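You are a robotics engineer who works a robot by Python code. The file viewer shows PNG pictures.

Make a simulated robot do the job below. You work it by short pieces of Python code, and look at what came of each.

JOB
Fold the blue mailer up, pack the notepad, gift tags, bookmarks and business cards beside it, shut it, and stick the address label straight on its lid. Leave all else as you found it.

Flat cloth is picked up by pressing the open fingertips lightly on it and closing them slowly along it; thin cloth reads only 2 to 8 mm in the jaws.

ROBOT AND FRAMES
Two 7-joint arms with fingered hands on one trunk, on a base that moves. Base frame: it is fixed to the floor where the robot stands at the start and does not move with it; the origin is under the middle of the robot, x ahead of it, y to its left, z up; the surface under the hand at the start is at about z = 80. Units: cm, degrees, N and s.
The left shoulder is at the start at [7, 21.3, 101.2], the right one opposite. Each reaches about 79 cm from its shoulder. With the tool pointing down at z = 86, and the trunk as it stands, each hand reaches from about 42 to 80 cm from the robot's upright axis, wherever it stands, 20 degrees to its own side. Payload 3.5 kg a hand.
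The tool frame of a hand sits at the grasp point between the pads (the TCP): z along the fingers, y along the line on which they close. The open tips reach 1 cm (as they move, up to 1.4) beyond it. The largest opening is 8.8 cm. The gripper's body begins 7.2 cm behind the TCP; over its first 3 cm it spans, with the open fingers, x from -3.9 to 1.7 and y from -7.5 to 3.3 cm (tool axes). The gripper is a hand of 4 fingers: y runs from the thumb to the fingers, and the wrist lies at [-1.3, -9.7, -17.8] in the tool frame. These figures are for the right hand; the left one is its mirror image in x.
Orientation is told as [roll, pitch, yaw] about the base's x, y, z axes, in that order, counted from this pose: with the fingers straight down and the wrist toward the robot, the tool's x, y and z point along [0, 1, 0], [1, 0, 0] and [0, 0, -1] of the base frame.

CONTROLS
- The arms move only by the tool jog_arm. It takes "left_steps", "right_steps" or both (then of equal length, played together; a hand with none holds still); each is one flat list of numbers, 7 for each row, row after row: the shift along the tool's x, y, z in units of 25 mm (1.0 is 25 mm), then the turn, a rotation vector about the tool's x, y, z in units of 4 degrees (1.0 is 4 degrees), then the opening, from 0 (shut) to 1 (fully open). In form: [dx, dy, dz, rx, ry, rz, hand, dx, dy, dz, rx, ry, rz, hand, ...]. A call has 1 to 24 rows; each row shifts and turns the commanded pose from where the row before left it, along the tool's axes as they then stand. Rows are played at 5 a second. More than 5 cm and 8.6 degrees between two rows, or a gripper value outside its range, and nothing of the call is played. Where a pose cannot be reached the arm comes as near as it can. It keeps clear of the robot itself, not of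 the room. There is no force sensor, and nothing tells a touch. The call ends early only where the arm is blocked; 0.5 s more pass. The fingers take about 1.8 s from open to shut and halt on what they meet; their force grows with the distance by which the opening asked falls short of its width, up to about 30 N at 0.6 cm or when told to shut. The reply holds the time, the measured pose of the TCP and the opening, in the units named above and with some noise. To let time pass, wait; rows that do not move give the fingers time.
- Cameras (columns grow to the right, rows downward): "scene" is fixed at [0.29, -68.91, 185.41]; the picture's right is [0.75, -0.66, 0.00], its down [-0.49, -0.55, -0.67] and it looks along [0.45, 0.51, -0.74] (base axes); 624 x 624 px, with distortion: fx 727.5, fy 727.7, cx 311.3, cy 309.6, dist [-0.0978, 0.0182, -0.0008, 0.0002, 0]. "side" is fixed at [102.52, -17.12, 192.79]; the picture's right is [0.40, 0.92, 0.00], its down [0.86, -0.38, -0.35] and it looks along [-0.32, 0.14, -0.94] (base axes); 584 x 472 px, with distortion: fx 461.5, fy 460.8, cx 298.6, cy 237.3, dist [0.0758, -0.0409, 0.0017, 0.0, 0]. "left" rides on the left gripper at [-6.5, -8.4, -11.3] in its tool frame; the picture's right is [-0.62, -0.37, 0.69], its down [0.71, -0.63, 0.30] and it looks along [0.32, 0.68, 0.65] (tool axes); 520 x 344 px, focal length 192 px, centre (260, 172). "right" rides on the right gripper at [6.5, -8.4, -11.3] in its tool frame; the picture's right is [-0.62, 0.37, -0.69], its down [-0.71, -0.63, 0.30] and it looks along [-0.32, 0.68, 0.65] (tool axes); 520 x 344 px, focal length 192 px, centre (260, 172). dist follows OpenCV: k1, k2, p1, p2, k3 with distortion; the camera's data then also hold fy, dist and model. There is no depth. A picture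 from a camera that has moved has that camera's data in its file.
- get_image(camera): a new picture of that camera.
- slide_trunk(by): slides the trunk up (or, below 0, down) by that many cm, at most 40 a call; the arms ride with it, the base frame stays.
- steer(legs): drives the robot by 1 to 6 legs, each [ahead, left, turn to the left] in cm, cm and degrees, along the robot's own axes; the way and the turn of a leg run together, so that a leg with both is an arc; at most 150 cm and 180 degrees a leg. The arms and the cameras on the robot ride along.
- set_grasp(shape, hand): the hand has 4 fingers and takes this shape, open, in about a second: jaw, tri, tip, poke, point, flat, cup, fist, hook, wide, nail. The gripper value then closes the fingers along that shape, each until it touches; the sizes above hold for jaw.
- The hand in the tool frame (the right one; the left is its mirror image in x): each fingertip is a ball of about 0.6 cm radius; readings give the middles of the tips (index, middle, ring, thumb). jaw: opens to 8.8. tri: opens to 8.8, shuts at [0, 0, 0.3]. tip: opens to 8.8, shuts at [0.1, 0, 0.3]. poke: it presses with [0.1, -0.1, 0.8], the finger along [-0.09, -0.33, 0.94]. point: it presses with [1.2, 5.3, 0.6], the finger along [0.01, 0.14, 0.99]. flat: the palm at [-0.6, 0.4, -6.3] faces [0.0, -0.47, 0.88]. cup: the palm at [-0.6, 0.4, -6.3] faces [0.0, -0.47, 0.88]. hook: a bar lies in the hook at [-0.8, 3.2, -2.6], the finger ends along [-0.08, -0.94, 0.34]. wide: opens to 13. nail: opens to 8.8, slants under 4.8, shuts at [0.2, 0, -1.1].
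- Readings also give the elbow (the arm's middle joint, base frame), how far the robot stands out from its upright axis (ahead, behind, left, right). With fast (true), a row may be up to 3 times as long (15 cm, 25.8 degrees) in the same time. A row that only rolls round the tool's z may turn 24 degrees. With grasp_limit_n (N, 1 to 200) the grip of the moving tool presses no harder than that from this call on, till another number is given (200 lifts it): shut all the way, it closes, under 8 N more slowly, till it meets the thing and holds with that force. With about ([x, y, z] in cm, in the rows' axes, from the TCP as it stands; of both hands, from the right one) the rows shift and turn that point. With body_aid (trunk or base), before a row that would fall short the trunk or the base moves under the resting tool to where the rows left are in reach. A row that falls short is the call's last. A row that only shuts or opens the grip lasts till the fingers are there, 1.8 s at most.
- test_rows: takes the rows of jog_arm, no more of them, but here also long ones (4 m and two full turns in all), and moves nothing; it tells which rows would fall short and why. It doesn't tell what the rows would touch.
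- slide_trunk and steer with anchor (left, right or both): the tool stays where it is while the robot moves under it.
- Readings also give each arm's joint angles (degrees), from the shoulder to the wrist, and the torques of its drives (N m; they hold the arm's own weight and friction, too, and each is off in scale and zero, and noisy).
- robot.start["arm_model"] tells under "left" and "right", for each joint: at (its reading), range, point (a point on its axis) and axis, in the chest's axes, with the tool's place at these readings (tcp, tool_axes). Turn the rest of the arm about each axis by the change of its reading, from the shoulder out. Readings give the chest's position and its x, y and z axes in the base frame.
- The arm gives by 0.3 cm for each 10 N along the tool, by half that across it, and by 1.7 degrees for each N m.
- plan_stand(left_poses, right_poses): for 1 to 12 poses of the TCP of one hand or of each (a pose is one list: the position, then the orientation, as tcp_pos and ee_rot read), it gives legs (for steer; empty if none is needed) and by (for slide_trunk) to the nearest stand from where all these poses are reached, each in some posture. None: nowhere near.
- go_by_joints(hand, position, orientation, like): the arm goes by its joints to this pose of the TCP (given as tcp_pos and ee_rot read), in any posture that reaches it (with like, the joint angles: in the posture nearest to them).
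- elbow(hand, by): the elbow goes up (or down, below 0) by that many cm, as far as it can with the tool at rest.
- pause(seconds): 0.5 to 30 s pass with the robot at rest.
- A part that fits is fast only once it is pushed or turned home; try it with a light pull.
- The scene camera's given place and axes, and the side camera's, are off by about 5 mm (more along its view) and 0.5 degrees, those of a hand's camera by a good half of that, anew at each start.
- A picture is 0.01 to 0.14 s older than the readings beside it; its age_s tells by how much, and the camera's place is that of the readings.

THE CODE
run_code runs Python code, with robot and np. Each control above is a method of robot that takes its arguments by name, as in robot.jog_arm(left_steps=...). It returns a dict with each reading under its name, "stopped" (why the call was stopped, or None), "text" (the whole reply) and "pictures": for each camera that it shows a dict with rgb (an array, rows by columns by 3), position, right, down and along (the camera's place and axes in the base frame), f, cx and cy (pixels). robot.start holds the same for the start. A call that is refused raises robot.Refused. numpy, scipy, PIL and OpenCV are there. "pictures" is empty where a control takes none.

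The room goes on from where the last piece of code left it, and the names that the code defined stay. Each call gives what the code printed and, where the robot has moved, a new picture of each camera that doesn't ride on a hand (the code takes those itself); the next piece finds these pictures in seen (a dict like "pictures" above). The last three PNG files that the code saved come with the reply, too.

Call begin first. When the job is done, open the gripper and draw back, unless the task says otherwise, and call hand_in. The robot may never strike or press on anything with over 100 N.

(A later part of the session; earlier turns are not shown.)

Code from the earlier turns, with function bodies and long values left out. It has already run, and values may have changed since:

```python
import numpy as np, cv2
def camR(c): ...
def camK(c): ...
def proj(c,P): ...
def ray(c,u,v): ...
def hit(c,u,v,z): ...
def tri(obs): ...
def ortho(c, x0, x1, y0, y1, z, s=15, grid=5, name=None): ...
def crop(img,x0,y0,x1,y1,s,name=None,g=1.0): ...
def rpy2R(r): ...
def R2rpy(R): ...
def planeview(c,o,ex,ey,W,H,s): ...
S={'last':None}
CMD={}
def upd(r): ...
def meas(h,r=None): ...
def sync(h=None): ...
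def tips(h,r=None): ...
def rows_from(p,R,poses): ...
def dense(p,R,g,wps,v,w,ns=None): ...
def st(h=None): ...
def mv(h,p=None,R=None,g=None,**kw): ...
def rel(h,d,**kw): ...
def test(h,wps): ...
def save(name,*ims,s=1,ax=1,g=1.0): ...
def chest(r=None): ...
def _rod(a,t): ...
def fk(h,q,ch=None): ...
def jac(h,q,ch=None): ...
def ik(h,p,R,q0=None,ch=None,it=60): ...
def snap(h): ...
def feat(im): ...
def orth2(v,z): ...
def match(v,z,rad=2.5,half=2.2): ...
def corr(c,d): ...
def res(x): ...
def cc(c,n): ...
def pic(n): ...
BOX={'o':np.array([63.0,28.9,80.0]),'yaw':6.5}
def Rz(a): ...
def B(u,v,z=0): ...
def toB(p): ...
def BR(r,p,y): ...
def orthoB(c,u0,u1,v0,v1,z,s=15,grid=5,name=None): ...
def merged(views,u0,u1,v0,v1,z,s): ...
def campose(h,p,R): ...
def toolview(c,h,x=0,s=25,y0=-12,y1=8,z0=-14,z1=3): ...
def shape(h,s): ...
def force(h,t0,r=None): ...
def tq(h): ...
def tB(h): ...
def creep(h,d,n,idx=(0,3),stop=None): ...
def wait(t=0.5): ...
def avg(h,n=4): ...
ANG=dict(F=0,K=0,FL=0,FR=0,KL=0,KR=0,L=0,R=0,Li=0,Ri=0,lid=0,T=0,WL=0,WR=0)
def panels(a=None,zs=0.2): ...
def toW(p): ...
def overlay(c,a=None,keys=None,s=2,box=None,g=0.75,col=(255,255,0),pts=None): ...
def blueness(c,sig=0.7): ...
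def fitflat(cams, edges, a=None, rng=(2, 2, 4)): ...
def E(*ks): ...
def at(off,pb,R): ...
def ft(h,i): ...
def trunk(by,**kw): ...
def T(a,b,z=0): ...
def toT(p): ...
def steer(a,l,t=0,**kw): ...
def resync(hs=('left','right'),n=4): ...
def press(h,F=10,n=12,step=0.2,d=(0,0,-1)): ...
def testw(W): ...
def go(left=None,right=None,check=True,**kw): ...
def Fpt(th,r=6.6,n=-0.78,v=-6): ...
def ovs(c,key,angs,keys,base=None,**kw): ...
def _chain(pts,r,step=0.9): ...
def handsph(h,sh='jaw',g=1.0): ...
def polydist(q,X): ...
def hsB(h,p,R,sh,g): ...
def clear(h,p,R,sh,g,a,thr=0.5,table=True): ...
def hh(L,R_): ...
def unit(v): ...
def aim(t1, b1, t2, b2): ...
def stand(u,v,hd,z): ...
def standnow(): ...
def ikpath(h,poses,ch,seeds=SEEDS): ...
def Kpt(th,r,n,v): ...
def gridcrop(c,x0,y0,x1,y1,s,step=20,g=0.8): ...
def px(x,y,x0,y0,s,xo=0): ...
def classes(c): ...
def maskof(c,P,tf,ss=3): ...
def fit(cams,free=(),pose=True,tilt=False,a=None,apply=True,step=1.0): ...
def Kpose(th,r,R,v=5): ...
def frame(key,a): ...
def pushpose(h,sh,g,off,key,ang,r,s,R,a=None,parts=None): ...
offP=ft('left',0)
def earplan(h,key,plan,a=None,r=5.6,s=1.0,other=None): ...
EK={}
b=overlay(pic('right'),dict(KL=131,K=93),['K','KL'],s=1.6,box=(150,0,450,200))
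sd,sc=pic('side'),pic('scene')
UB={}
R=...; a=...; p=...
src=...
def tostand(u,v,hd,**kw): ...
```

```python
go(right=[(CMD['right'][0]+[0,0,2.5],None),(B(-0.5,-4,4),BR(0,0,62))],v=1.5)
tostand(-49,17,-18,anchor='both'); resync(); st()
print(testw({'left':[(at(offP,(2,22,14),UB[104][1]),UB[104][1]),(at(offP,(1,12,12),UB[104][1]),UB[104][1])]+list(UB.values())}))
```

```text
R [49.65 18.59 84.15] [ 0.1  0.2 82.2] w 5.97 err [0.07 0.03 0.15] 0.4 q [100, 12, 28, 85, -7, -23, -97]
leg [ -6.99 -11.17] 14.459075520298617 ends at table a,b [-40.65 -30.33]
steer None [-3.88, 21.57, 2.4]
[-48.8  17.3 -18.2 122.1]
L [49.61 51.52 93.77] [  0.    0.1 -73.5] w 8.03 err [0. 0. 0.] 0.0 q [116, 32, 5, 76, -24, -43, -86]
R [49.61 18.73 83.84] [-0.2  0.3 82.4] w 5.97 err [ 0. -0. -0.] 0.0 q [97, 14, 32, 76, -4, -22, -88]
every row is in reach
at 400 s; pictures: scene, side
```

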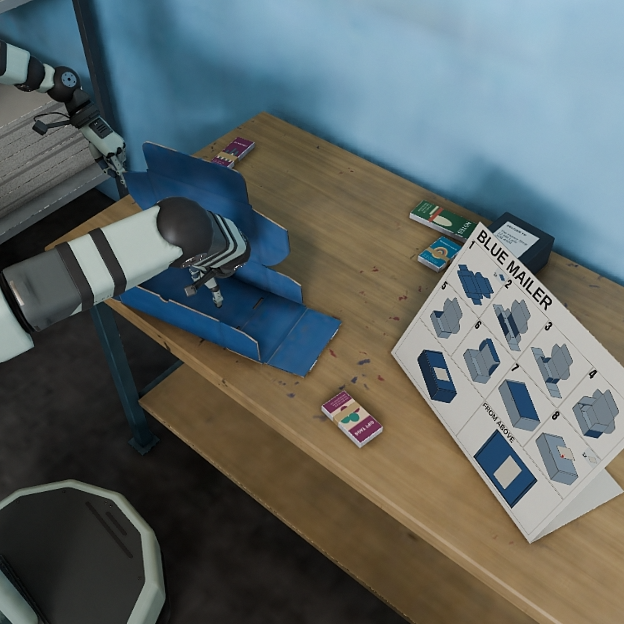

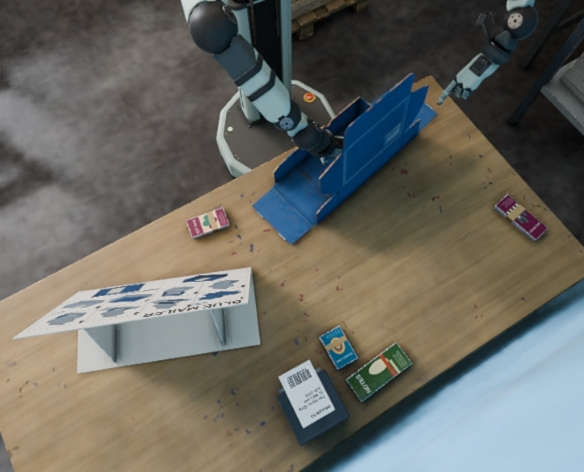

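```python
go(right=[(B(-0.5,-4,2),BR(0,0,65),0.9)],quiet=True); press('right',15)
R=UB[104][1]; R0_=CMD['left'][1]
go(left=[(at(offP,(8,24,14),R0_),R0_),(at(offP,(1,23,14),R0_),R0_),(at(offP,(1,13,12),R),R),(at(offP,(3.5,6.5,7),R),R)],v=2.5,quiet=True)
go(left=[UB[t] for t in (104,98,85,70,58,52)],v=0.8,quiet=True); 
sd,sc=pic('side'),pic('scene'); fit([sd,sc],free=('K','lid'),a=dict(K=54),apply=False)
go(left=[UB[t] for t in (58,70,85,98,104)]+[(at(offP,(3.5,6.5,7),R),R)],v=1.0,quiet=True); wait()
sd,sc=pic('side'),pic('scene'); fit([sd,sc],free=('K','KL'),a=dict(K=92))
```

```text
press right steps 9 F 17.7 give 0.74 tips z [0.92 1.03 1.3  0.8 ]
fit {'x': -0.0, 'y': 0.01, 'yaw': 0.03, 'K': 52.94, 'lid': 0.84}
fit {'x': -0.01, 'y': 0.03, 'yaw': -0.07, 'K': 63.26, 'KL': 17.23}
  box [48.63 22.51 80.  ] 20.5 table [ 10.85 -36.41]
at 417 s; pictures: scene, side
```

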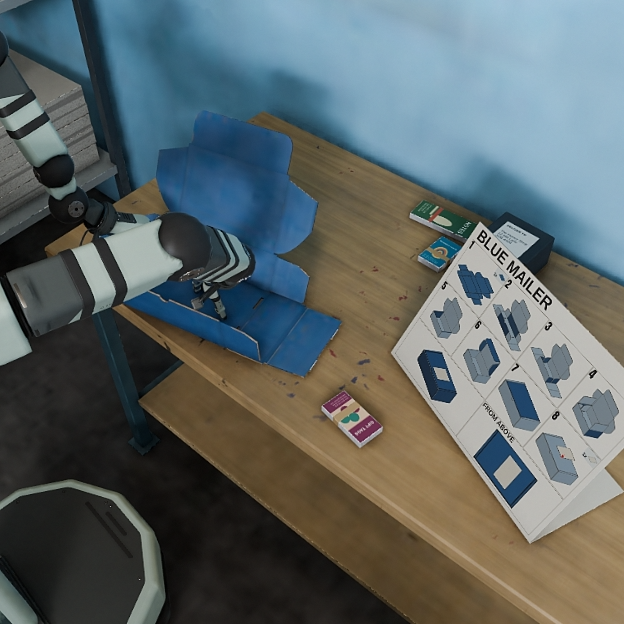

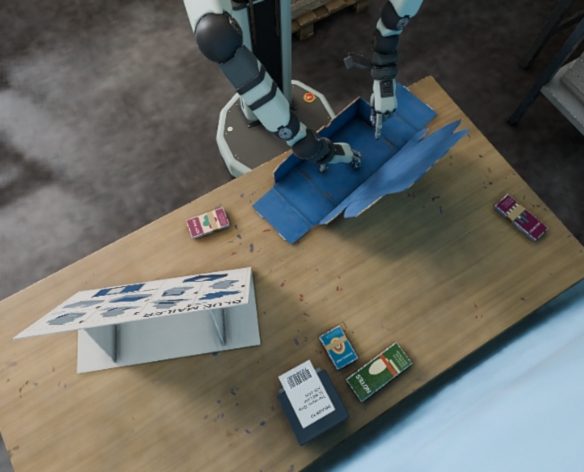

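```python
go(left=[(at(offP,(2,14,13),R),R),(B(3,27,15),BR(0,-5,-85))],v=2.5,quiet=True); wait()
l,r_=pic('left'),pic('right')
save('a.png',ovs(l,'KL',(0,10,20),['floor','L','KL','K'],s=2.5,box=(200,60,420,280)),ovs(r_,'KL',(0,10,20),['KL'],s=2.75,box=(200,0,420,200)))
```

```text
at 421 s; pictures: scene, side, a.png
```

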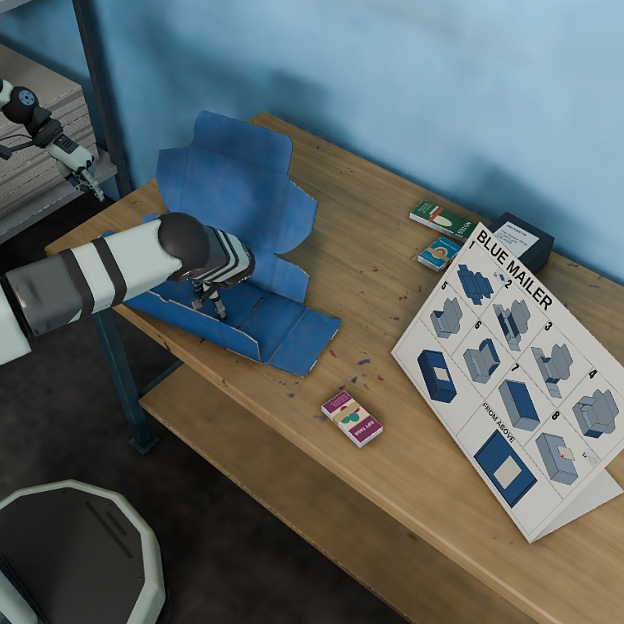

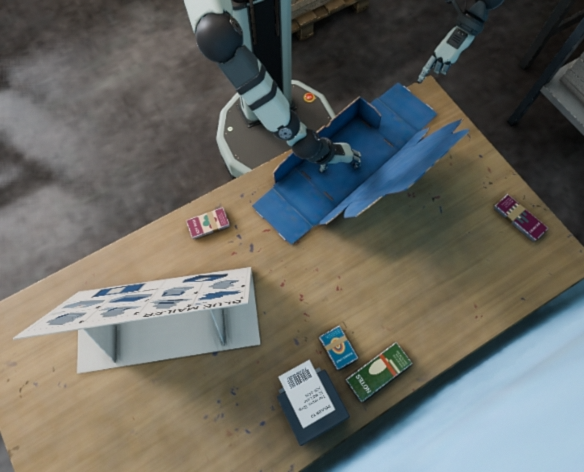

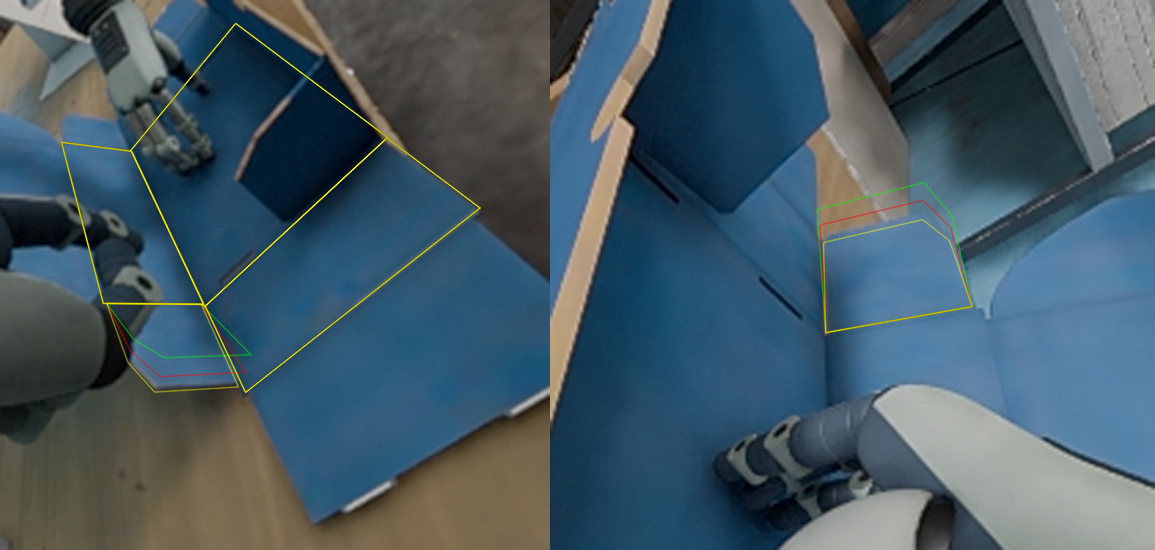

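```python
ANG['KL']=2
go(right=[(CMD['right'][0]+[0,0,2.5],None),(B(-1,0,5),BR(0,0,30),0.45),(B(-2.2,3,5),BR(0,1,0))],v=2,quiet=True)
go(right=[(B(-2.2,3,13),None)],quiet=True)
trunk(-11,anchor='both'); tostand(-46,16,-20,anchor='both'); 
shape('left','flat'); resync(); offM=ft('left',1)
go(right=[(B(-2.2,3,2),None)],quiet=True); press('right',16)
KP={}
for th,r,rp in [(52,10,(0,-26,-98)),(65,9.5,(0,-26,-98)),(80,8.5,(0,-22,-98)),(100,7.5,(-5,-18,-95)),(112,6.5,(-12,-14,-90)),(124,6,(-20,-10,-83)),(131,5.6,(-26,-6,-78))]:
    R=BR(*rp); p,n,rc=Kpose(th,r,R,v=6); KP[th]=(p,R); print(th,n,rc,toB(p+R@offM),clear('left',p,R,'flat',1,dict(K=th),0.3))
p,R=KP[52]; ent=[(B(10,36,10),BR(0,-15,-90)),(p+Rz(BOX['yaw'])@[0,18,0],R)]
print(toT(p+R@offM),toT(ent[1][0]+R@offM)); print(testw({'left':ent+list(KP.values())}))
```

```text
None [-3.41, 21.48, 111.51]
leg [ 3.35 -0.17] -1.9093488328139556 ends at table a,b [-37.5  -30.57]
steer None [-0.58, 21.38, 0.3]
[-46.1  15.9 -20.2 111.5]
press right steps 7 F 17.3 give 0.67 tips z [0.78 0.84 1.12 1.03]
52 thumbtip 7.8 [17.63  6.    5.56] K:thumbtip0.0 lid:thumbtip0.0 WL:thumbtip0.0
65 thumbtip 8.1 [16.35  6.    6.91] K:thumbtip0.0 lid:thumbtip0.0 WL:thumbtip0.0
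80 thumbtip 8.5 [14.45  6.    7.74] K:thumbtip0.2 lid:thumbtip-0.0 WL:thumbtip0.0
100 thumbtip 9.6 [11.36  6.    8.36] lid:thumbtip-0.0 WL:thumbtip0.0
112 thumbtip 10.1 [9.26 6.   7.62] lid:thumbtip-0.0 WL:thumbtip0.2
124 thumbtip 10.9 [6.93 6.   6.55] lid:thumbtip-0.0,thumb0.2 WL:thumb0.3
131 idxtip 7.5 [5.63 6.   5.34] K:idxtip-0.0 lid:thumbtip0.1,idxtip0.1,thumb0.2
[ 26.8  -26.79   5.56] [22.97 -9.2   5.56]
every row is in reach
at 438 s; pictures: scene, side
```

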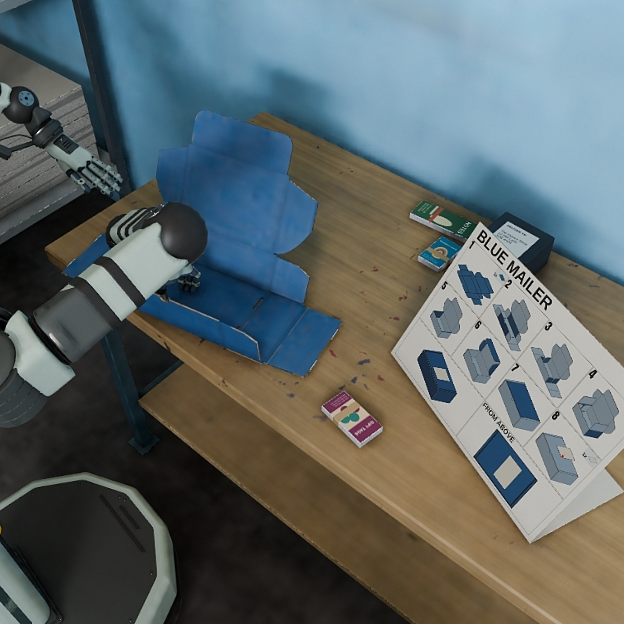

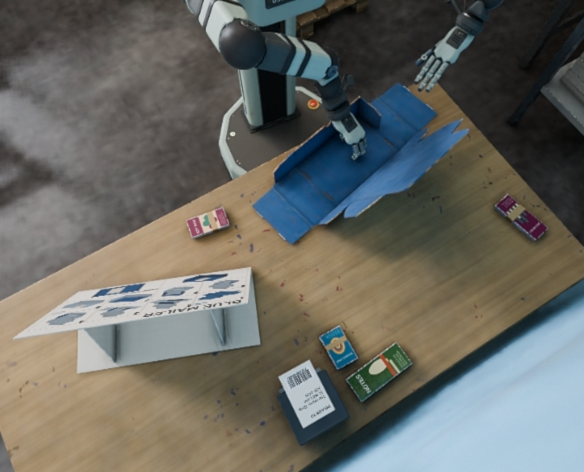

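```python
go(left=ent+[KP[52]],v=2.5,quiet=True)
go(left=[KP[t] for t in (65,80,100,112,124,131)],v=0.9,w=3)
sd,sc=pic('side'),pic('scene'); save('a.png',ovs(sd,'K',(125,120,130),['K','KR'],s=4),ovs(pic('right'),'K',(125,120,130),['K','KL'],s=1.3,box=(0,0,520,344)))
go(left=[KP[t] for t in (124,112,100,80)],v=1.2,w=4,quiet=True); wait()
sd,sc=pic('side'),pic('scene'); fit([sd,sc],free=('K','lid'),a=dict(K=88))
```

```text
L [45.72 36.83 83.81] [-26.6  -6.7 -56.7] w 0.0 err [-0.1   0.22  0.26] 1.2 q [114, 42, 26, 96, -8, -34, -69]
Traceback (most recent call last):
  File "code68", line 4, in <module>
    sd,sc=pic('side'),pic('scene'); save('a.png',ovs(sd,'K',(125,120,130),['K','KR'],s=4),ovs(pic('right'),'K',(125,120,130),['K','KL'],s=1.3,box=(0,0,520,344)))
                                                 ~~~^^^^^^^^^^^^^^^^^^^^^^^^^^^^^^^^^^^^^
  File "code37", line 7, in ovs
    return np.clip(raw+sum(i-raw for i in ims),0,255).astype(np.uint8)
                       ~~~^^^^^^^^^^^^^^^^^^^^
  File "code37", line 7, in <genexpr>
    return np.clip(raw+sum(i-raw for i in ims),0,255).astype(np.uint8)
                           ~^~~~
ValueError: operands could not be broadcast together with shapes (508,484,3) (772,992,3)
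at 448 s; pictures: scene, side
```

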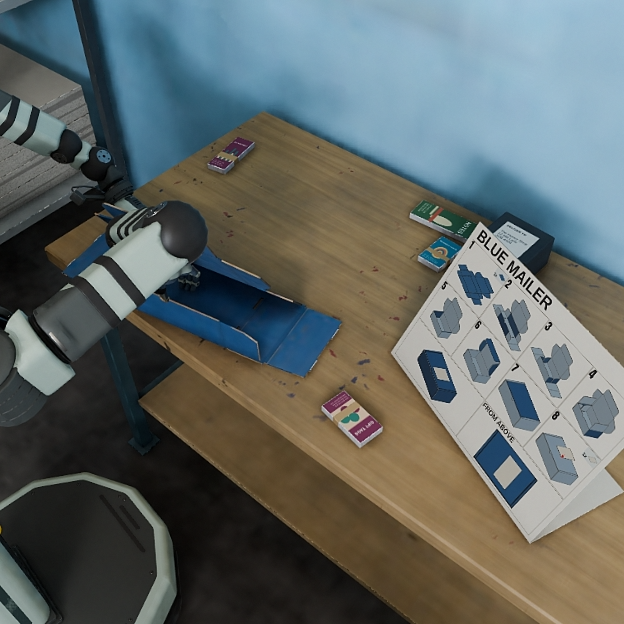

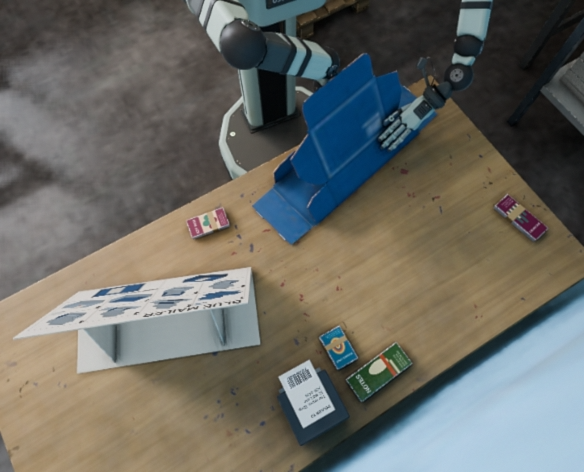

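```python
sd,sc=pic('side'),pic('scene'); fit([sd,sc],free=('K','lid'),a=dict(K=125),apply=False)
go(left=[KP[t] for t in (124,112,100,80,65)],v=1.2,w=4,quiet=True); wait()
sd,sc=pic('side'),pic('scene'); fit([sd,sc],free=('K','lid'),a=dict(K=88))
```

```text
fit {'x': 0.07, 'y': 0.04, 'yaw': -0.37, 'K': 130.35, 'lid': -9.87}
fit {'x': 0.01, 'y': 0.09, 'yaw': -0.15, 'K': 92.77, 'lid': -0.13}
  box [48.64 22.6  80.  ] 20.3 table [ 10.87 -36.32]
at 452 s; pictures: scene, side
```

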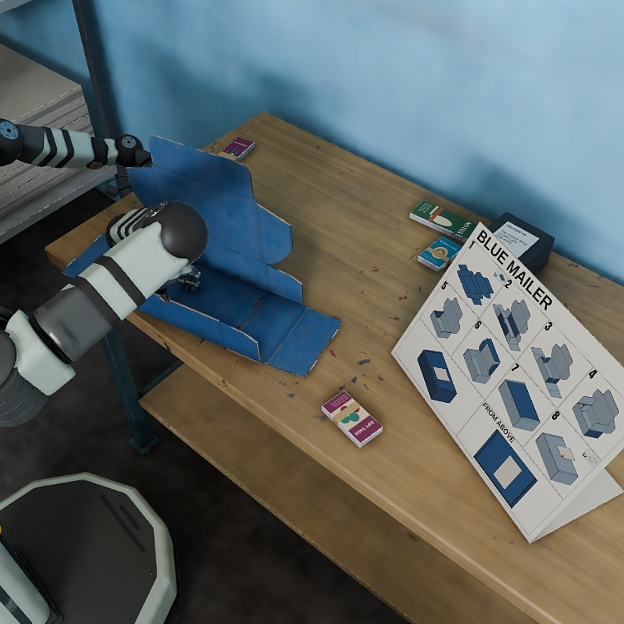

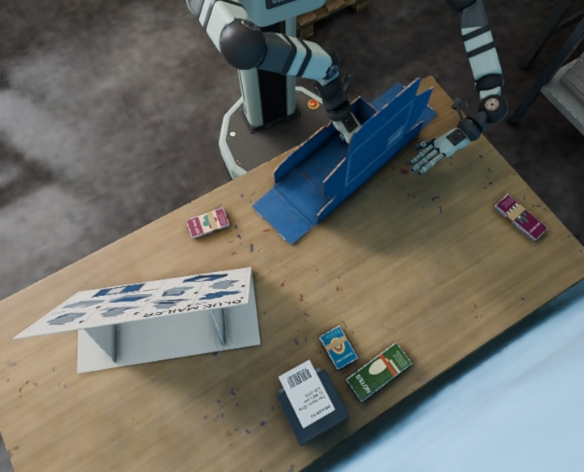

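```python
go(left=[(CMD['left'][0]+Rz(BOX['yaw'])@[0,19,1],None)],v=2.5,quiet=True); shape('left','point'); wait(); offP=ft('left',0)
go(right=[(CMD['right'][0]+[0,0,2],None),(B(0,2,2.5),BR(0,0,0),0.9)],v=1.5,quiet=True); wait(); print(tB('right'))
go(right=[(B(2.3,2,1.8),None)],v=0.5,quiet=True); press('right',16); print(tB('right'))
sd,sc=pic('side'),pic('scene'); fit([sd,sc],free=('K',))
```

```text
[[ 4.6   2.58  2.26]
 [ 4.67  1.08  2.44]
 [ 4.65 -0.27  2.65]
 [-4.43  2.05  2.31]]
press right steps 8 F 16.2 give 0.79 tips z [0.85 0.92 1.18 0.83]
[[ 6.88  2.56  0.85]
 [ 6.87  1.22  0.92]
 [ 6.91 -0.17  1.18]
 [-2.31  2.11  0.83]]
fit {'x': 0.15, 'y': 0.02, 'yaw': -0.02, 'K': 85.6}
  box [48.79 22.63 80.  ] 20.3 table [ 11.02 -36.32]
at 464 s; pictures: scene, side
```

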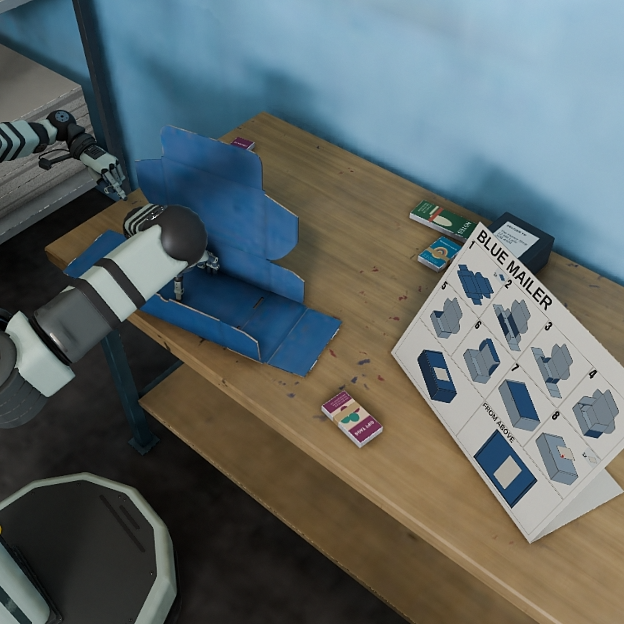

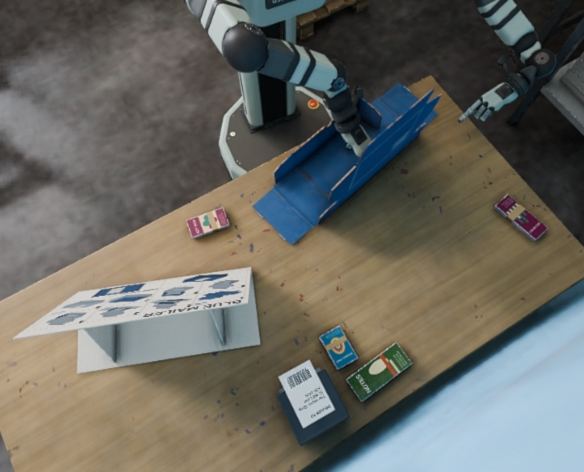

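```python
ANG.update(K=86.5,KL=2); EK={}
for s_,pl in ((-1.0,[(-18,(0,-18,-97)),(0,(0,-18,-100)),(22,(0,-18,-98))]),(-0.5,[(45,(0,-18,-92))]),(0.3,[(68,(0,-15,-82))]),(0.8,[(90,(0,-12,-70)),(112,(0,-8,-58)),(131,(0,-5,-50))])):
    EK.update(earplan('left','KL',pl,s=s_,r=5.9))
p,R=EK[-18]
go(left=[(p+Rz(BOX['yaw'])@[0.5,5,1],R),(p,R)],v=2.5,quiet=True)
go(left=[EK[t] for t in (0,22)],v=0.6,w=3,quiet=True); a=overlay(pic('right'),dict(KL=22),['K','KL'],s=1.2,box=(0,0,450,300))
sd,sc=pic('side'),pic('scene'); fit([sd,sc],free=('K',),a=dict(KL=22),apply=False)
save('a.png',a,overlay(pic('left'),dict(KL=22),['K','KL','L'],s=1.2,box=(100,0,520,300)))
```

```text
-18 [10.96 17.73  2.94] KL:idx-0.4,idxtip-0.1,thumbtip0.3 | hh 13.8
0 [ 9.18 18.25  3.05] KL:idxtip-0.2,idx-0.2 | hh 14.0
22 [ 6.92 18.1   3.19] KL:idxtip-0.3,idx-0.1 | hh 13.7
45 [ 4.82 17.05  3.82] KL:idxtip-0.4,idx-0.1 | hh 12.8
68 [ 3.33 15.26  4.71] KL:idxtip-0.4,idx-0.1 | hh 10.8
90 [ 2.65 13.1   5.25] KL:idxtip-0.4,idx-0.1 | hh 8.6
112 [ 2.8  10.84  5.24] KL:idxtip-0.4,idx-0.1 | hh 6.4
131 [3.6  9.05 5.19] KL:idxtip-0.4,idx-0.1 | hh 4.6
fit {'x': 0.01, 'y': -0.02, 'yaw': 0.03, 'K': 83.57}
at 468 s; pictures: scene, side, a.png
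```

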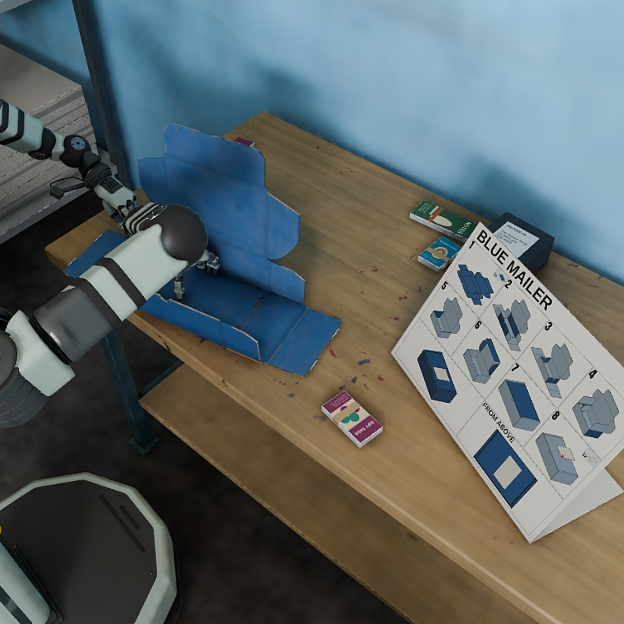

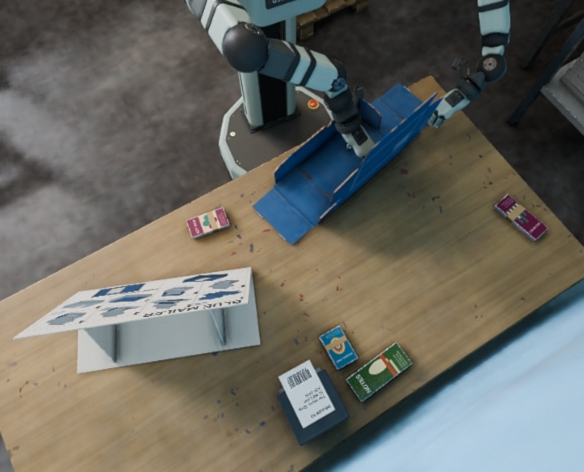

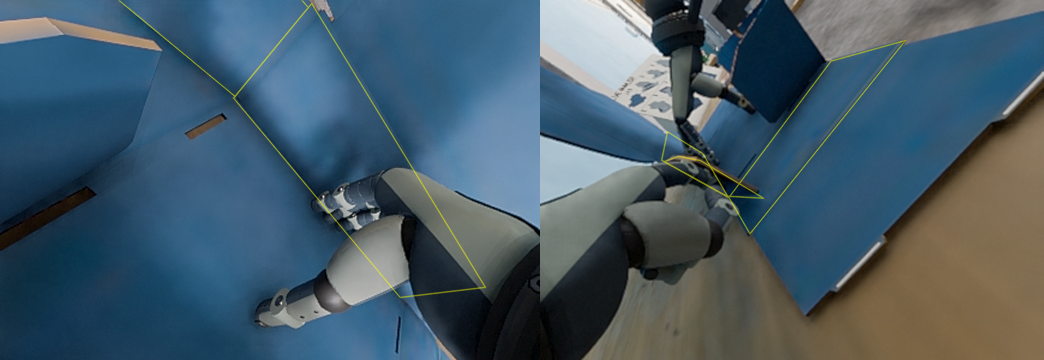

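```python
go(left=[EK[t] for t in (45,68,90,112,131)],v=0.7,w=3); b=overlay(pic('right'),dict(KL=131),['K','KL'],s=1.2,box=(0,0,450,300))
go(left=[EK[t] for t in (112,90,68)],v=1.0,w=4,quiet=True)
go(left=[(CMD['left'][0]+Rz(BOX['yaw'])@[0,3,1],None),(B(0,27,14),BR(0,0,-80))],v=2.5,quiet=True); wait()
sd,sc=pic('side'),pic('scene'); ANG.update(KL=90); fit([sd,sc],free=('K','F'))
save('a.png',b,ovs(pic('left'),'KL',(90,80,100),['floor','L','KL','FL'],s=2,box=(200,60,450,300)))
```

```text
L [44.9  35.85 85.  ] [  0.1  -5.2 -29.9] w 8.07 err [-0.26  0.09  0.08] 0.3 q [133, 24, 12, 129, -5, 27, -48]
fit {'x': -0.01, 'y': -0.01, 'yaw': 0.02, 'K': 82.18, 'F': 87.83}
  box [48.78 22.62 80.  ] 20.3 table [ 11.01 -36.32]
at 479 s; pictures: scene, side, a.png
```

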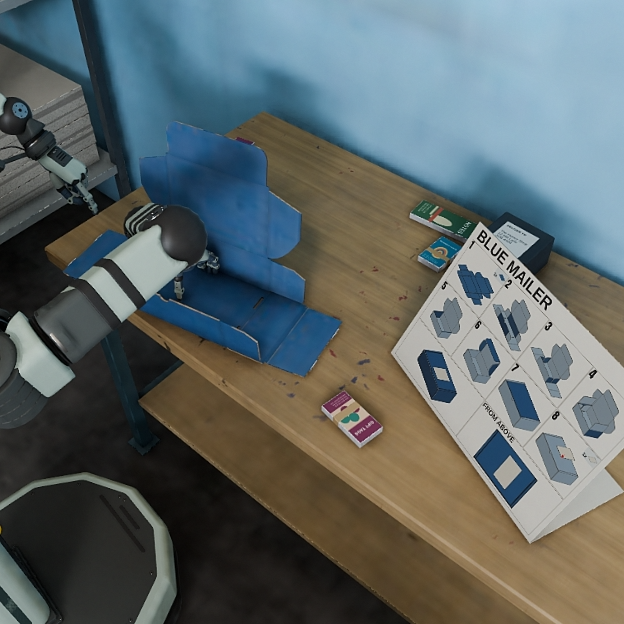

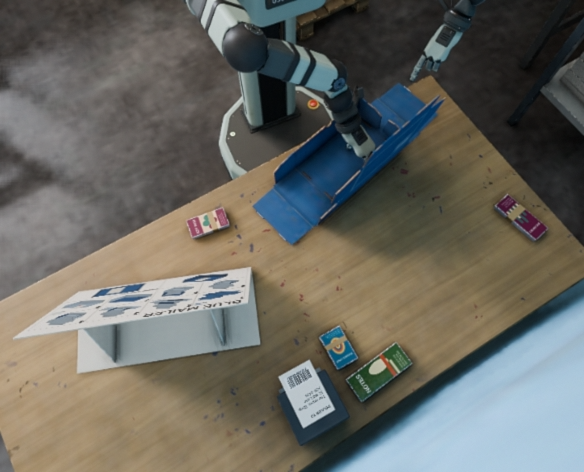

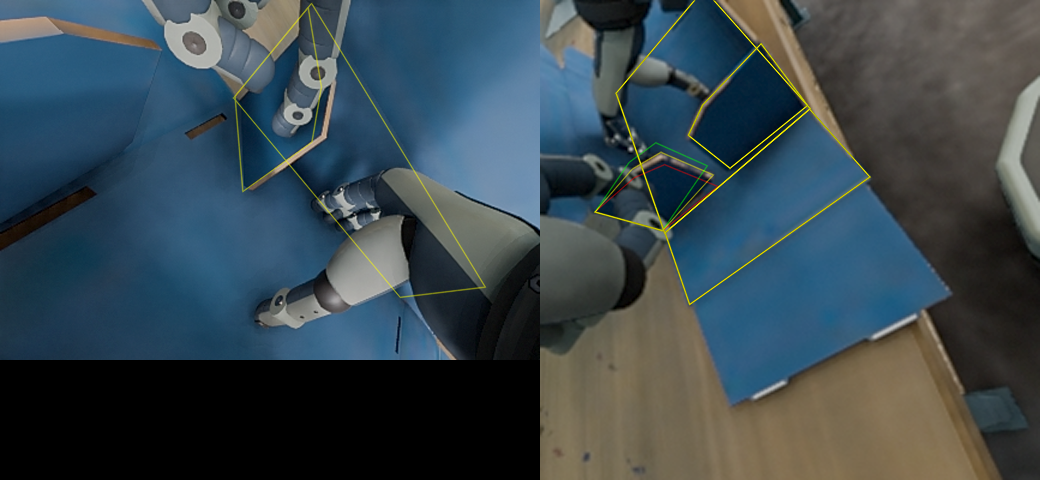

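```python
go(right=[(CMD['right'][0]+Rz(BOX['yaw'])@[-0.3,0,1.5],None),(B(-0.5,0,4),None,0.5),(B(-2,-2.5,13),BR(0,0,5),0.45)],v=1.5,quiet=True)
sd,sc=pic('side'),pic('scene'); fit([sd,sc],free=('K','F'),a=dict(K=88))
tostand(-52,6,-12,anchor='both'); trunk(6,anchor='both'); resync()
R=BR(0,0,8)
print(testw({'right':[(B(-8.3,-2.5,13),R),(B(-8.3,-2.5,4),R),(T(6.3-8.3,-30-2.5,4),rpy2R([0,0,8.2+8]))]}))
```

```text
fit {'x': 0.04, 'y': -0.03, 'yaw': 0.0, 'K': 82.15, 'F': 87.91}
  box [48.82 22.59 80.  ] 20.3 table [ 11.05 -36.36]
leg [ -2.76 -11.07] 8.047059656853957 ends at table a,b [-41.05 -41.44]
steer None [-2.01, 10.09, 8.3]
[-51.8   5.9 -12.  111.5]
None [-1.7, 10.36, 117.15]
every row is in reach
at 488 s; pictures: scene, side
```

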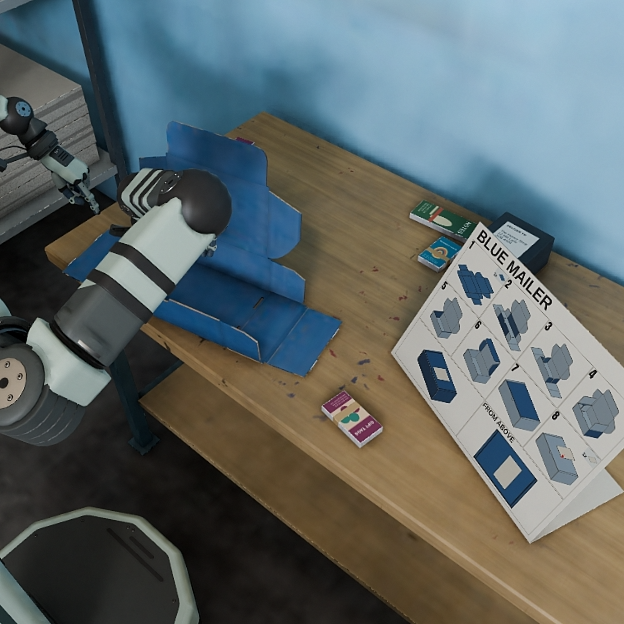

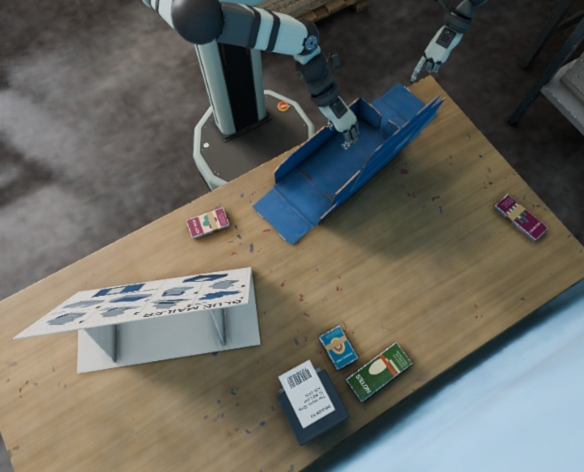

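```python
go(left=[(B(0,34,18),None)],quiet=True)
R=BR(0,0,7)
go(right=[(B(-8.35,-2.5,13),R),(B(-8.35,-2.5,4),R)],v=2,quiet=True)
mv('right',g=0,grasp_limit_n=15,quiet=True); wait()
sd,sc=pic('side'),pic('scene'); fit([sd,sc],free=('K','F'))
def carry(h,o2,yaw2,dz=0.1,v=0.6):
    Q=Rz(yaw2-BOX['yaw']); p,R=CMD[h]; p2=np.array(o2)+Q@(p-BOX['o'])+[0,0,dz]
    go(**{h:[(p2,Q@R)]},v=v,w=1.5); BOX['o']=np.array(o2,float); BOX['yaw']=yaw2
carry('right',T(6.3,-30),8.2); wait()
sd,sc=pic('side'),pic('scene'); fit([sd,sc],free=('K','F'))
```

```text
fit {'x': -0.34, 'y': 0.25, 'yaw': 0.53, 'K': 82.26, 'F': 87.52}
  box [48.48 22.83 80.  ] 20.9 table [ 10.75 -36.07]
R [35.74 24.37 84.31] [ 0.1  0.4 14.6] w 0.0 err [0.19 0.07 0.21] 0.4 q [102, -17, 61, 104, 71, 30, 26]
fit {'x': 0.25, 'y': -0.76, 'yaw': -4.25, 'K': 82.04, 'F': 87.77}
  box [43.47 27.44 80.  ] 3.9 table [  6.44 -30.79]
at 499 s; pictures: scene, side
```

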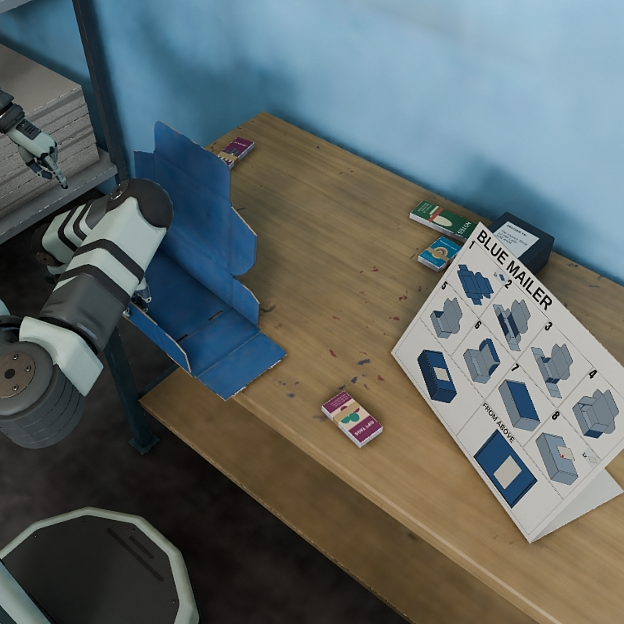

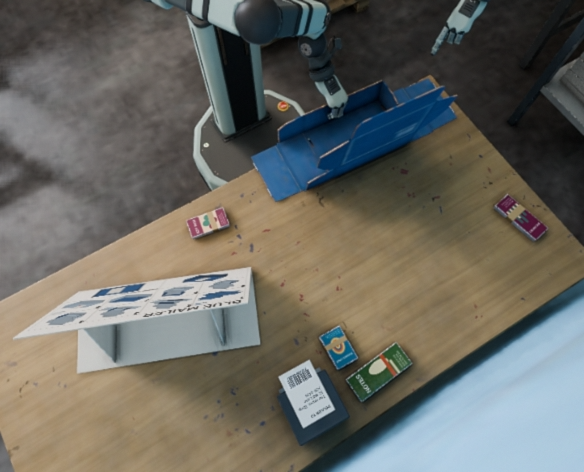

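```python
carry('right',T(6.0,-30.6),8.6,dz=0); wait()
sd,sc=pic('side'),pic('scene'); fit([sd,sc])
mv('right',g=0.45,grasp_limit_n=200,quiet=True); wait()
go(right=[(CMD['right'][0]+[0,0,9],None),(B(-6,-14,14),BR(0,0,35))],v=2,quiet=True)
sd,sc=pic('side'),pic('scene'); fit([sd,sc],free=('K','F'))
print(np.round(standnow(),1)); st()
```

```text
R [35.51 23.78 84.37] [ 0.   0.  19.1] w 0.0 err [ 0.14 -0.01  0.27] 0.2 q [102, -15, 60, 107, 68, 33, 22]
fit {'x': 0.23, 'y': -0.35, 'yaw': -2.63}
  box [43.24 27.22 80.  ] 6.0 table [  6.18 -30.98]
fit {'x': -0.2, 'y': 0.06, 'yaw': 0.56, 'K': 83.19, 'F': 89.39}
  box [43.04 27.27 80.  ] 6.5 table [  5.99 -30.9 ]
[-46.5 -11.8   1.8 117.3]
L [36.76 54.29 98.18] [  0.1   0.1 -59.9] w 0.0 err [-0.24 -0.17  0.18] 0.0 q [149, 41, -21, 95, -23, -48, -92]
R [38.6  12.69 94.3 ] [ 0.1  0.  41. ] w 3.84 err [-0.13  0.02  0.3 ] 0.1 q [116, 26, 63, 132, 50, 26, -23]
at 506 s; pictures: scene, side
```

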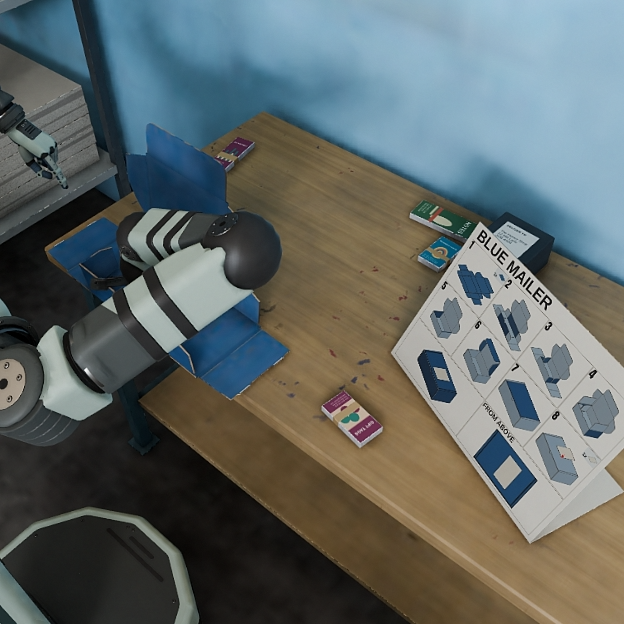

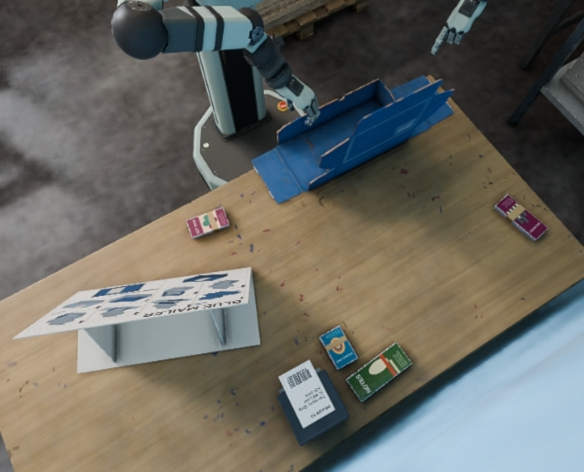

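```python
go(right=[(B(-3,-27,14),BR(0,-5,72))],left=[(B(-3,14,17),BR(0,0,-35))],v=2.5,quiet=True)
tostand(-48,-14,15,anchor='both'); shape('left','jaw'); shape('right','point'); resync(); offP=ft('right',0); print(offP)
go(left=[(B(-1,1,13),BR(0,0,-15),0.9),(B(1,0,5),None),(B(1,0,2),None)],quiet=True); press('left',16)
sd,sc=pic('side'),pic('scene'); fit([sd,sc],free=('K','F'))
EF={}
for s_,pl in ((-0.6,[(-15,(0,-15,65)),(0,(0,-15,63)),(22,(0,-15,65))]),(0,[(45,(0,-15,70))]),(0.8,[(68,(0,-15,78)),(90,(0,-15,88)),(112,(0,-15,98)),(132,(0,-12,105))])):
    EF.update(earplan('right','FR',pl,s=s_,r=5.8))
print(testw({'right':[(EF[-15][0]+[-0.3,0,5],EF[-15][1])]+list(EF.values())}))
```

```text
leg [-1.67 -1.81] 13.227468244985474 ends at table a,b [-42.39 -43.49]
steer None [-3.34, 7.88, 21.5]
[-48.  -14.   15.  117.4]
[ 1.02  5.38 -0.06]
press left steps 8 F 18.2 give 0.92 tips z [1.02 1.01 1.34 0.86]
fit {'x': -0.0, 'y': 0.0, 'yaw': -0.02, 'K': 83.16, 'F': 89.05}
  box [43.04 27.28 80.  ] 6.5 table [  5.99 -30.89]
-15 [-10.53 -17.76   3.46] FR:idx0.1,idxtip0.2 | hh 13.6
0 [ -9.05 -18.15   3.49] FR:idxtip0.1,idx0.2 | hh 13.9
22 [ -6.83 -18.01   3.52] FR:idxtip0.0,idx0.2 | hh 13.9
45 [ -4.74 -16.98   4.16] FR:idxtip-0.0,idx0.3 | hh 13.2
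68 [ -3.23 -15.22   4.98] FR:idxtip-0.1,idx0.3 | hh 12.0
90 [ -2.53 -13.1    5.  ] FR:idxtip-0.1,idx0.3 | hh 10.8
112 [ -2.67 -10.87   4.99] FR:idxtip-0.1,idx0.2 | hh 9.3
132 [-3.52 -9.03  4.98] FR:idxtip-0.2,idx0.2 | hh 7.6
every row is in reach
at 523 s; pictures: scene, side
```

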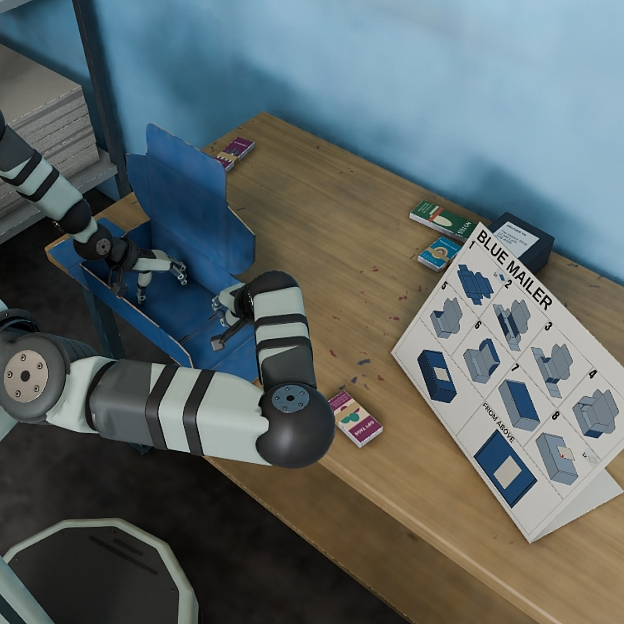

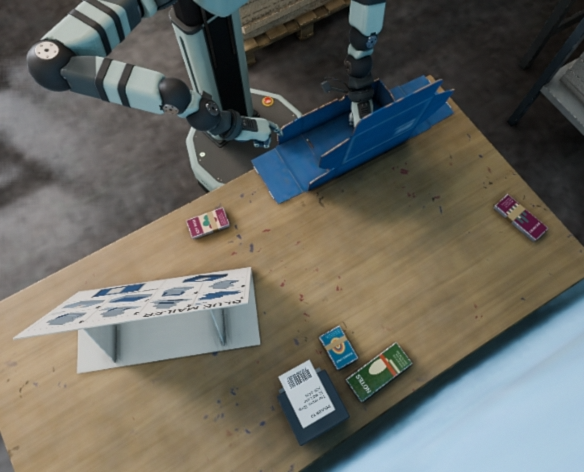

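```python
p,R=EF[-15]
go(right=[(p+[-0.3,-1,9],R),(p+[-0.3,0,4],R),(p,R)],v=2.5,quiet=True)
go(right=[EF[t] for t in (0,22)],v=0.6,w=3,quiet=True)
y0=BOX['yaw']; sd,sc=pic('side'),pic('scene'); fit([sd,sc],a=dict(FR=22))
a=overlay(pic('right'),dict(FR=22),['F','FR'],s=1.2,box=(0,0,420,344))
if abs(BOX['yaw']-y0)<1.2:
    go(right=[EF[t] for t in (45,68,90,112,132)],v=0.7,w=3); b=overlay(pic('left'),dict(FR=132),['F','FR'],s=1.2,box=(100,0,520,344))
    go(right=[EF[t] for t in (112,90,68)],v=1.0,w=4,quiet=True)
    go(right=[(CMD['right'][0]+Rz(BOX['yaw'])@[0,-3,1],None),(B(-1,-26,14),BR(0,0,80))],v=2.5,quiet=True); wait()
    ANG['FR']=90; sd,sc=pic('side'),pic('scene'); fit([sd,sc],free=('F','K'))
    save('a.png',a,b,ovs(pic('right'),'FR',(90,80,100),['floor','R','FR'],s=1.6,box=(50,50,330,310)))
else: save('a.png',a)
```

```text
Traceback (most recent call last):
  File "code77", line 3, in <module>
    go(right=[(p+[-0.3,-1,9],R),(p+[-0.3,0,4],R),(p,R)],v=2.5,quiet=True)
    ~~^^^^^^^^^^^^^^^^^^^^^^^^^^^^^^^^^^^^^^^^^^^^^^^^^^^^^^^^^^^^^^^^^^^
RuntimeError: not played: right hand would fall short: row 1 (row 1: joint 4 at its end (1 is at the shoulder); short by 1.3 cm and 1.0 degrees; another posture of the arm reaches the last pose; with body_aid the robot looks for a place from which the rows are in reach)
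at 523 s; pictures: scene, side
```

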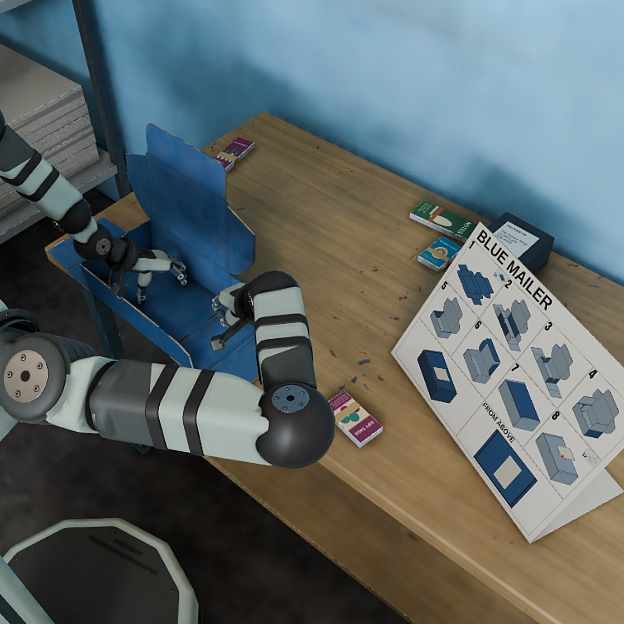

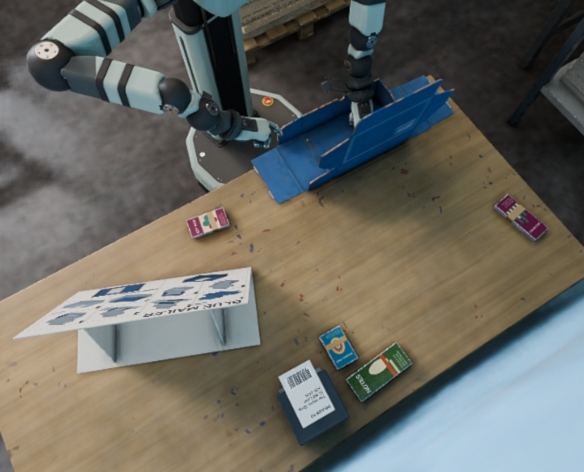

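```python
p,R=EF[-15]; R2=BR(0,-12,78)
go(right=[(at(offP,(-4,-22.5,7),R2),R2),(at(offP,(-10.5,-22,4.5),R2),R2),(p,R)],v=2.5,quiet=True)
go(right=[EF[t] for t in (0,22)],v=0.6,w=3,quiet=True)
y0=BOX['yaw']; sd,sc=pic('side'),pic('scene'); fit([sd,sc],a=dict(FR=22))
a=overlay(pic('right'),dict(FR=22),['F','FR'],s=1.2,box=(0,0,420,344))
if abs(BOX['yaw']-y0)<1.2:
    go(right=[EF[t] for t in (45,68,90,112,132)],v=0.7,w=3); b=overlay(pic('left'),dict(FR=132),['F','FR'],s=1.2,box=(100,0,520,344))
    go(right=[EF[t] for t in (112,90,68)],v=1.0,w=4,quiet=True)
    go(right=[(CMD['right'][0]+Rz(BOX['yaw'])@[0,-3,1],None),(B(-1,-26,14),BR(0,0,80))],v=2.5,quiet=True); wait()
    ANG['FR']=90; sd,sc=pic('side'),pic('scene'); fit([sd,sc],free=('F','K'))
    save('a.png',a,b,ovs(pic('right'),'FR',(90,80,100),['floor','R','FR'],s=1.6,box=(50,50,330,310)))
else: save('a.png',a)
```

```text
fit {'x': 0.0, 'y': -0.0, 'yaw': 0.02}
  box [43.04 27.28 80.  ] 6.5 table [  6.  -30.9]
R [43.59 13.64 83.87] [  0.  -12.2 111.4] w 0.03 err [0.15 0.24 0.07] 0.2 q [101, 41, 39, 96, 2, -30, -113]
fit {'x': 0.0, 'y': 0.0, 'yaw': 0.01, 'F': 88.61, 'K': 83.32}
  box [43.04 27.28 80.  ] 6.5 table [  6.   -30.89]
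at 539 s; pictures: scene, side, a.png
```

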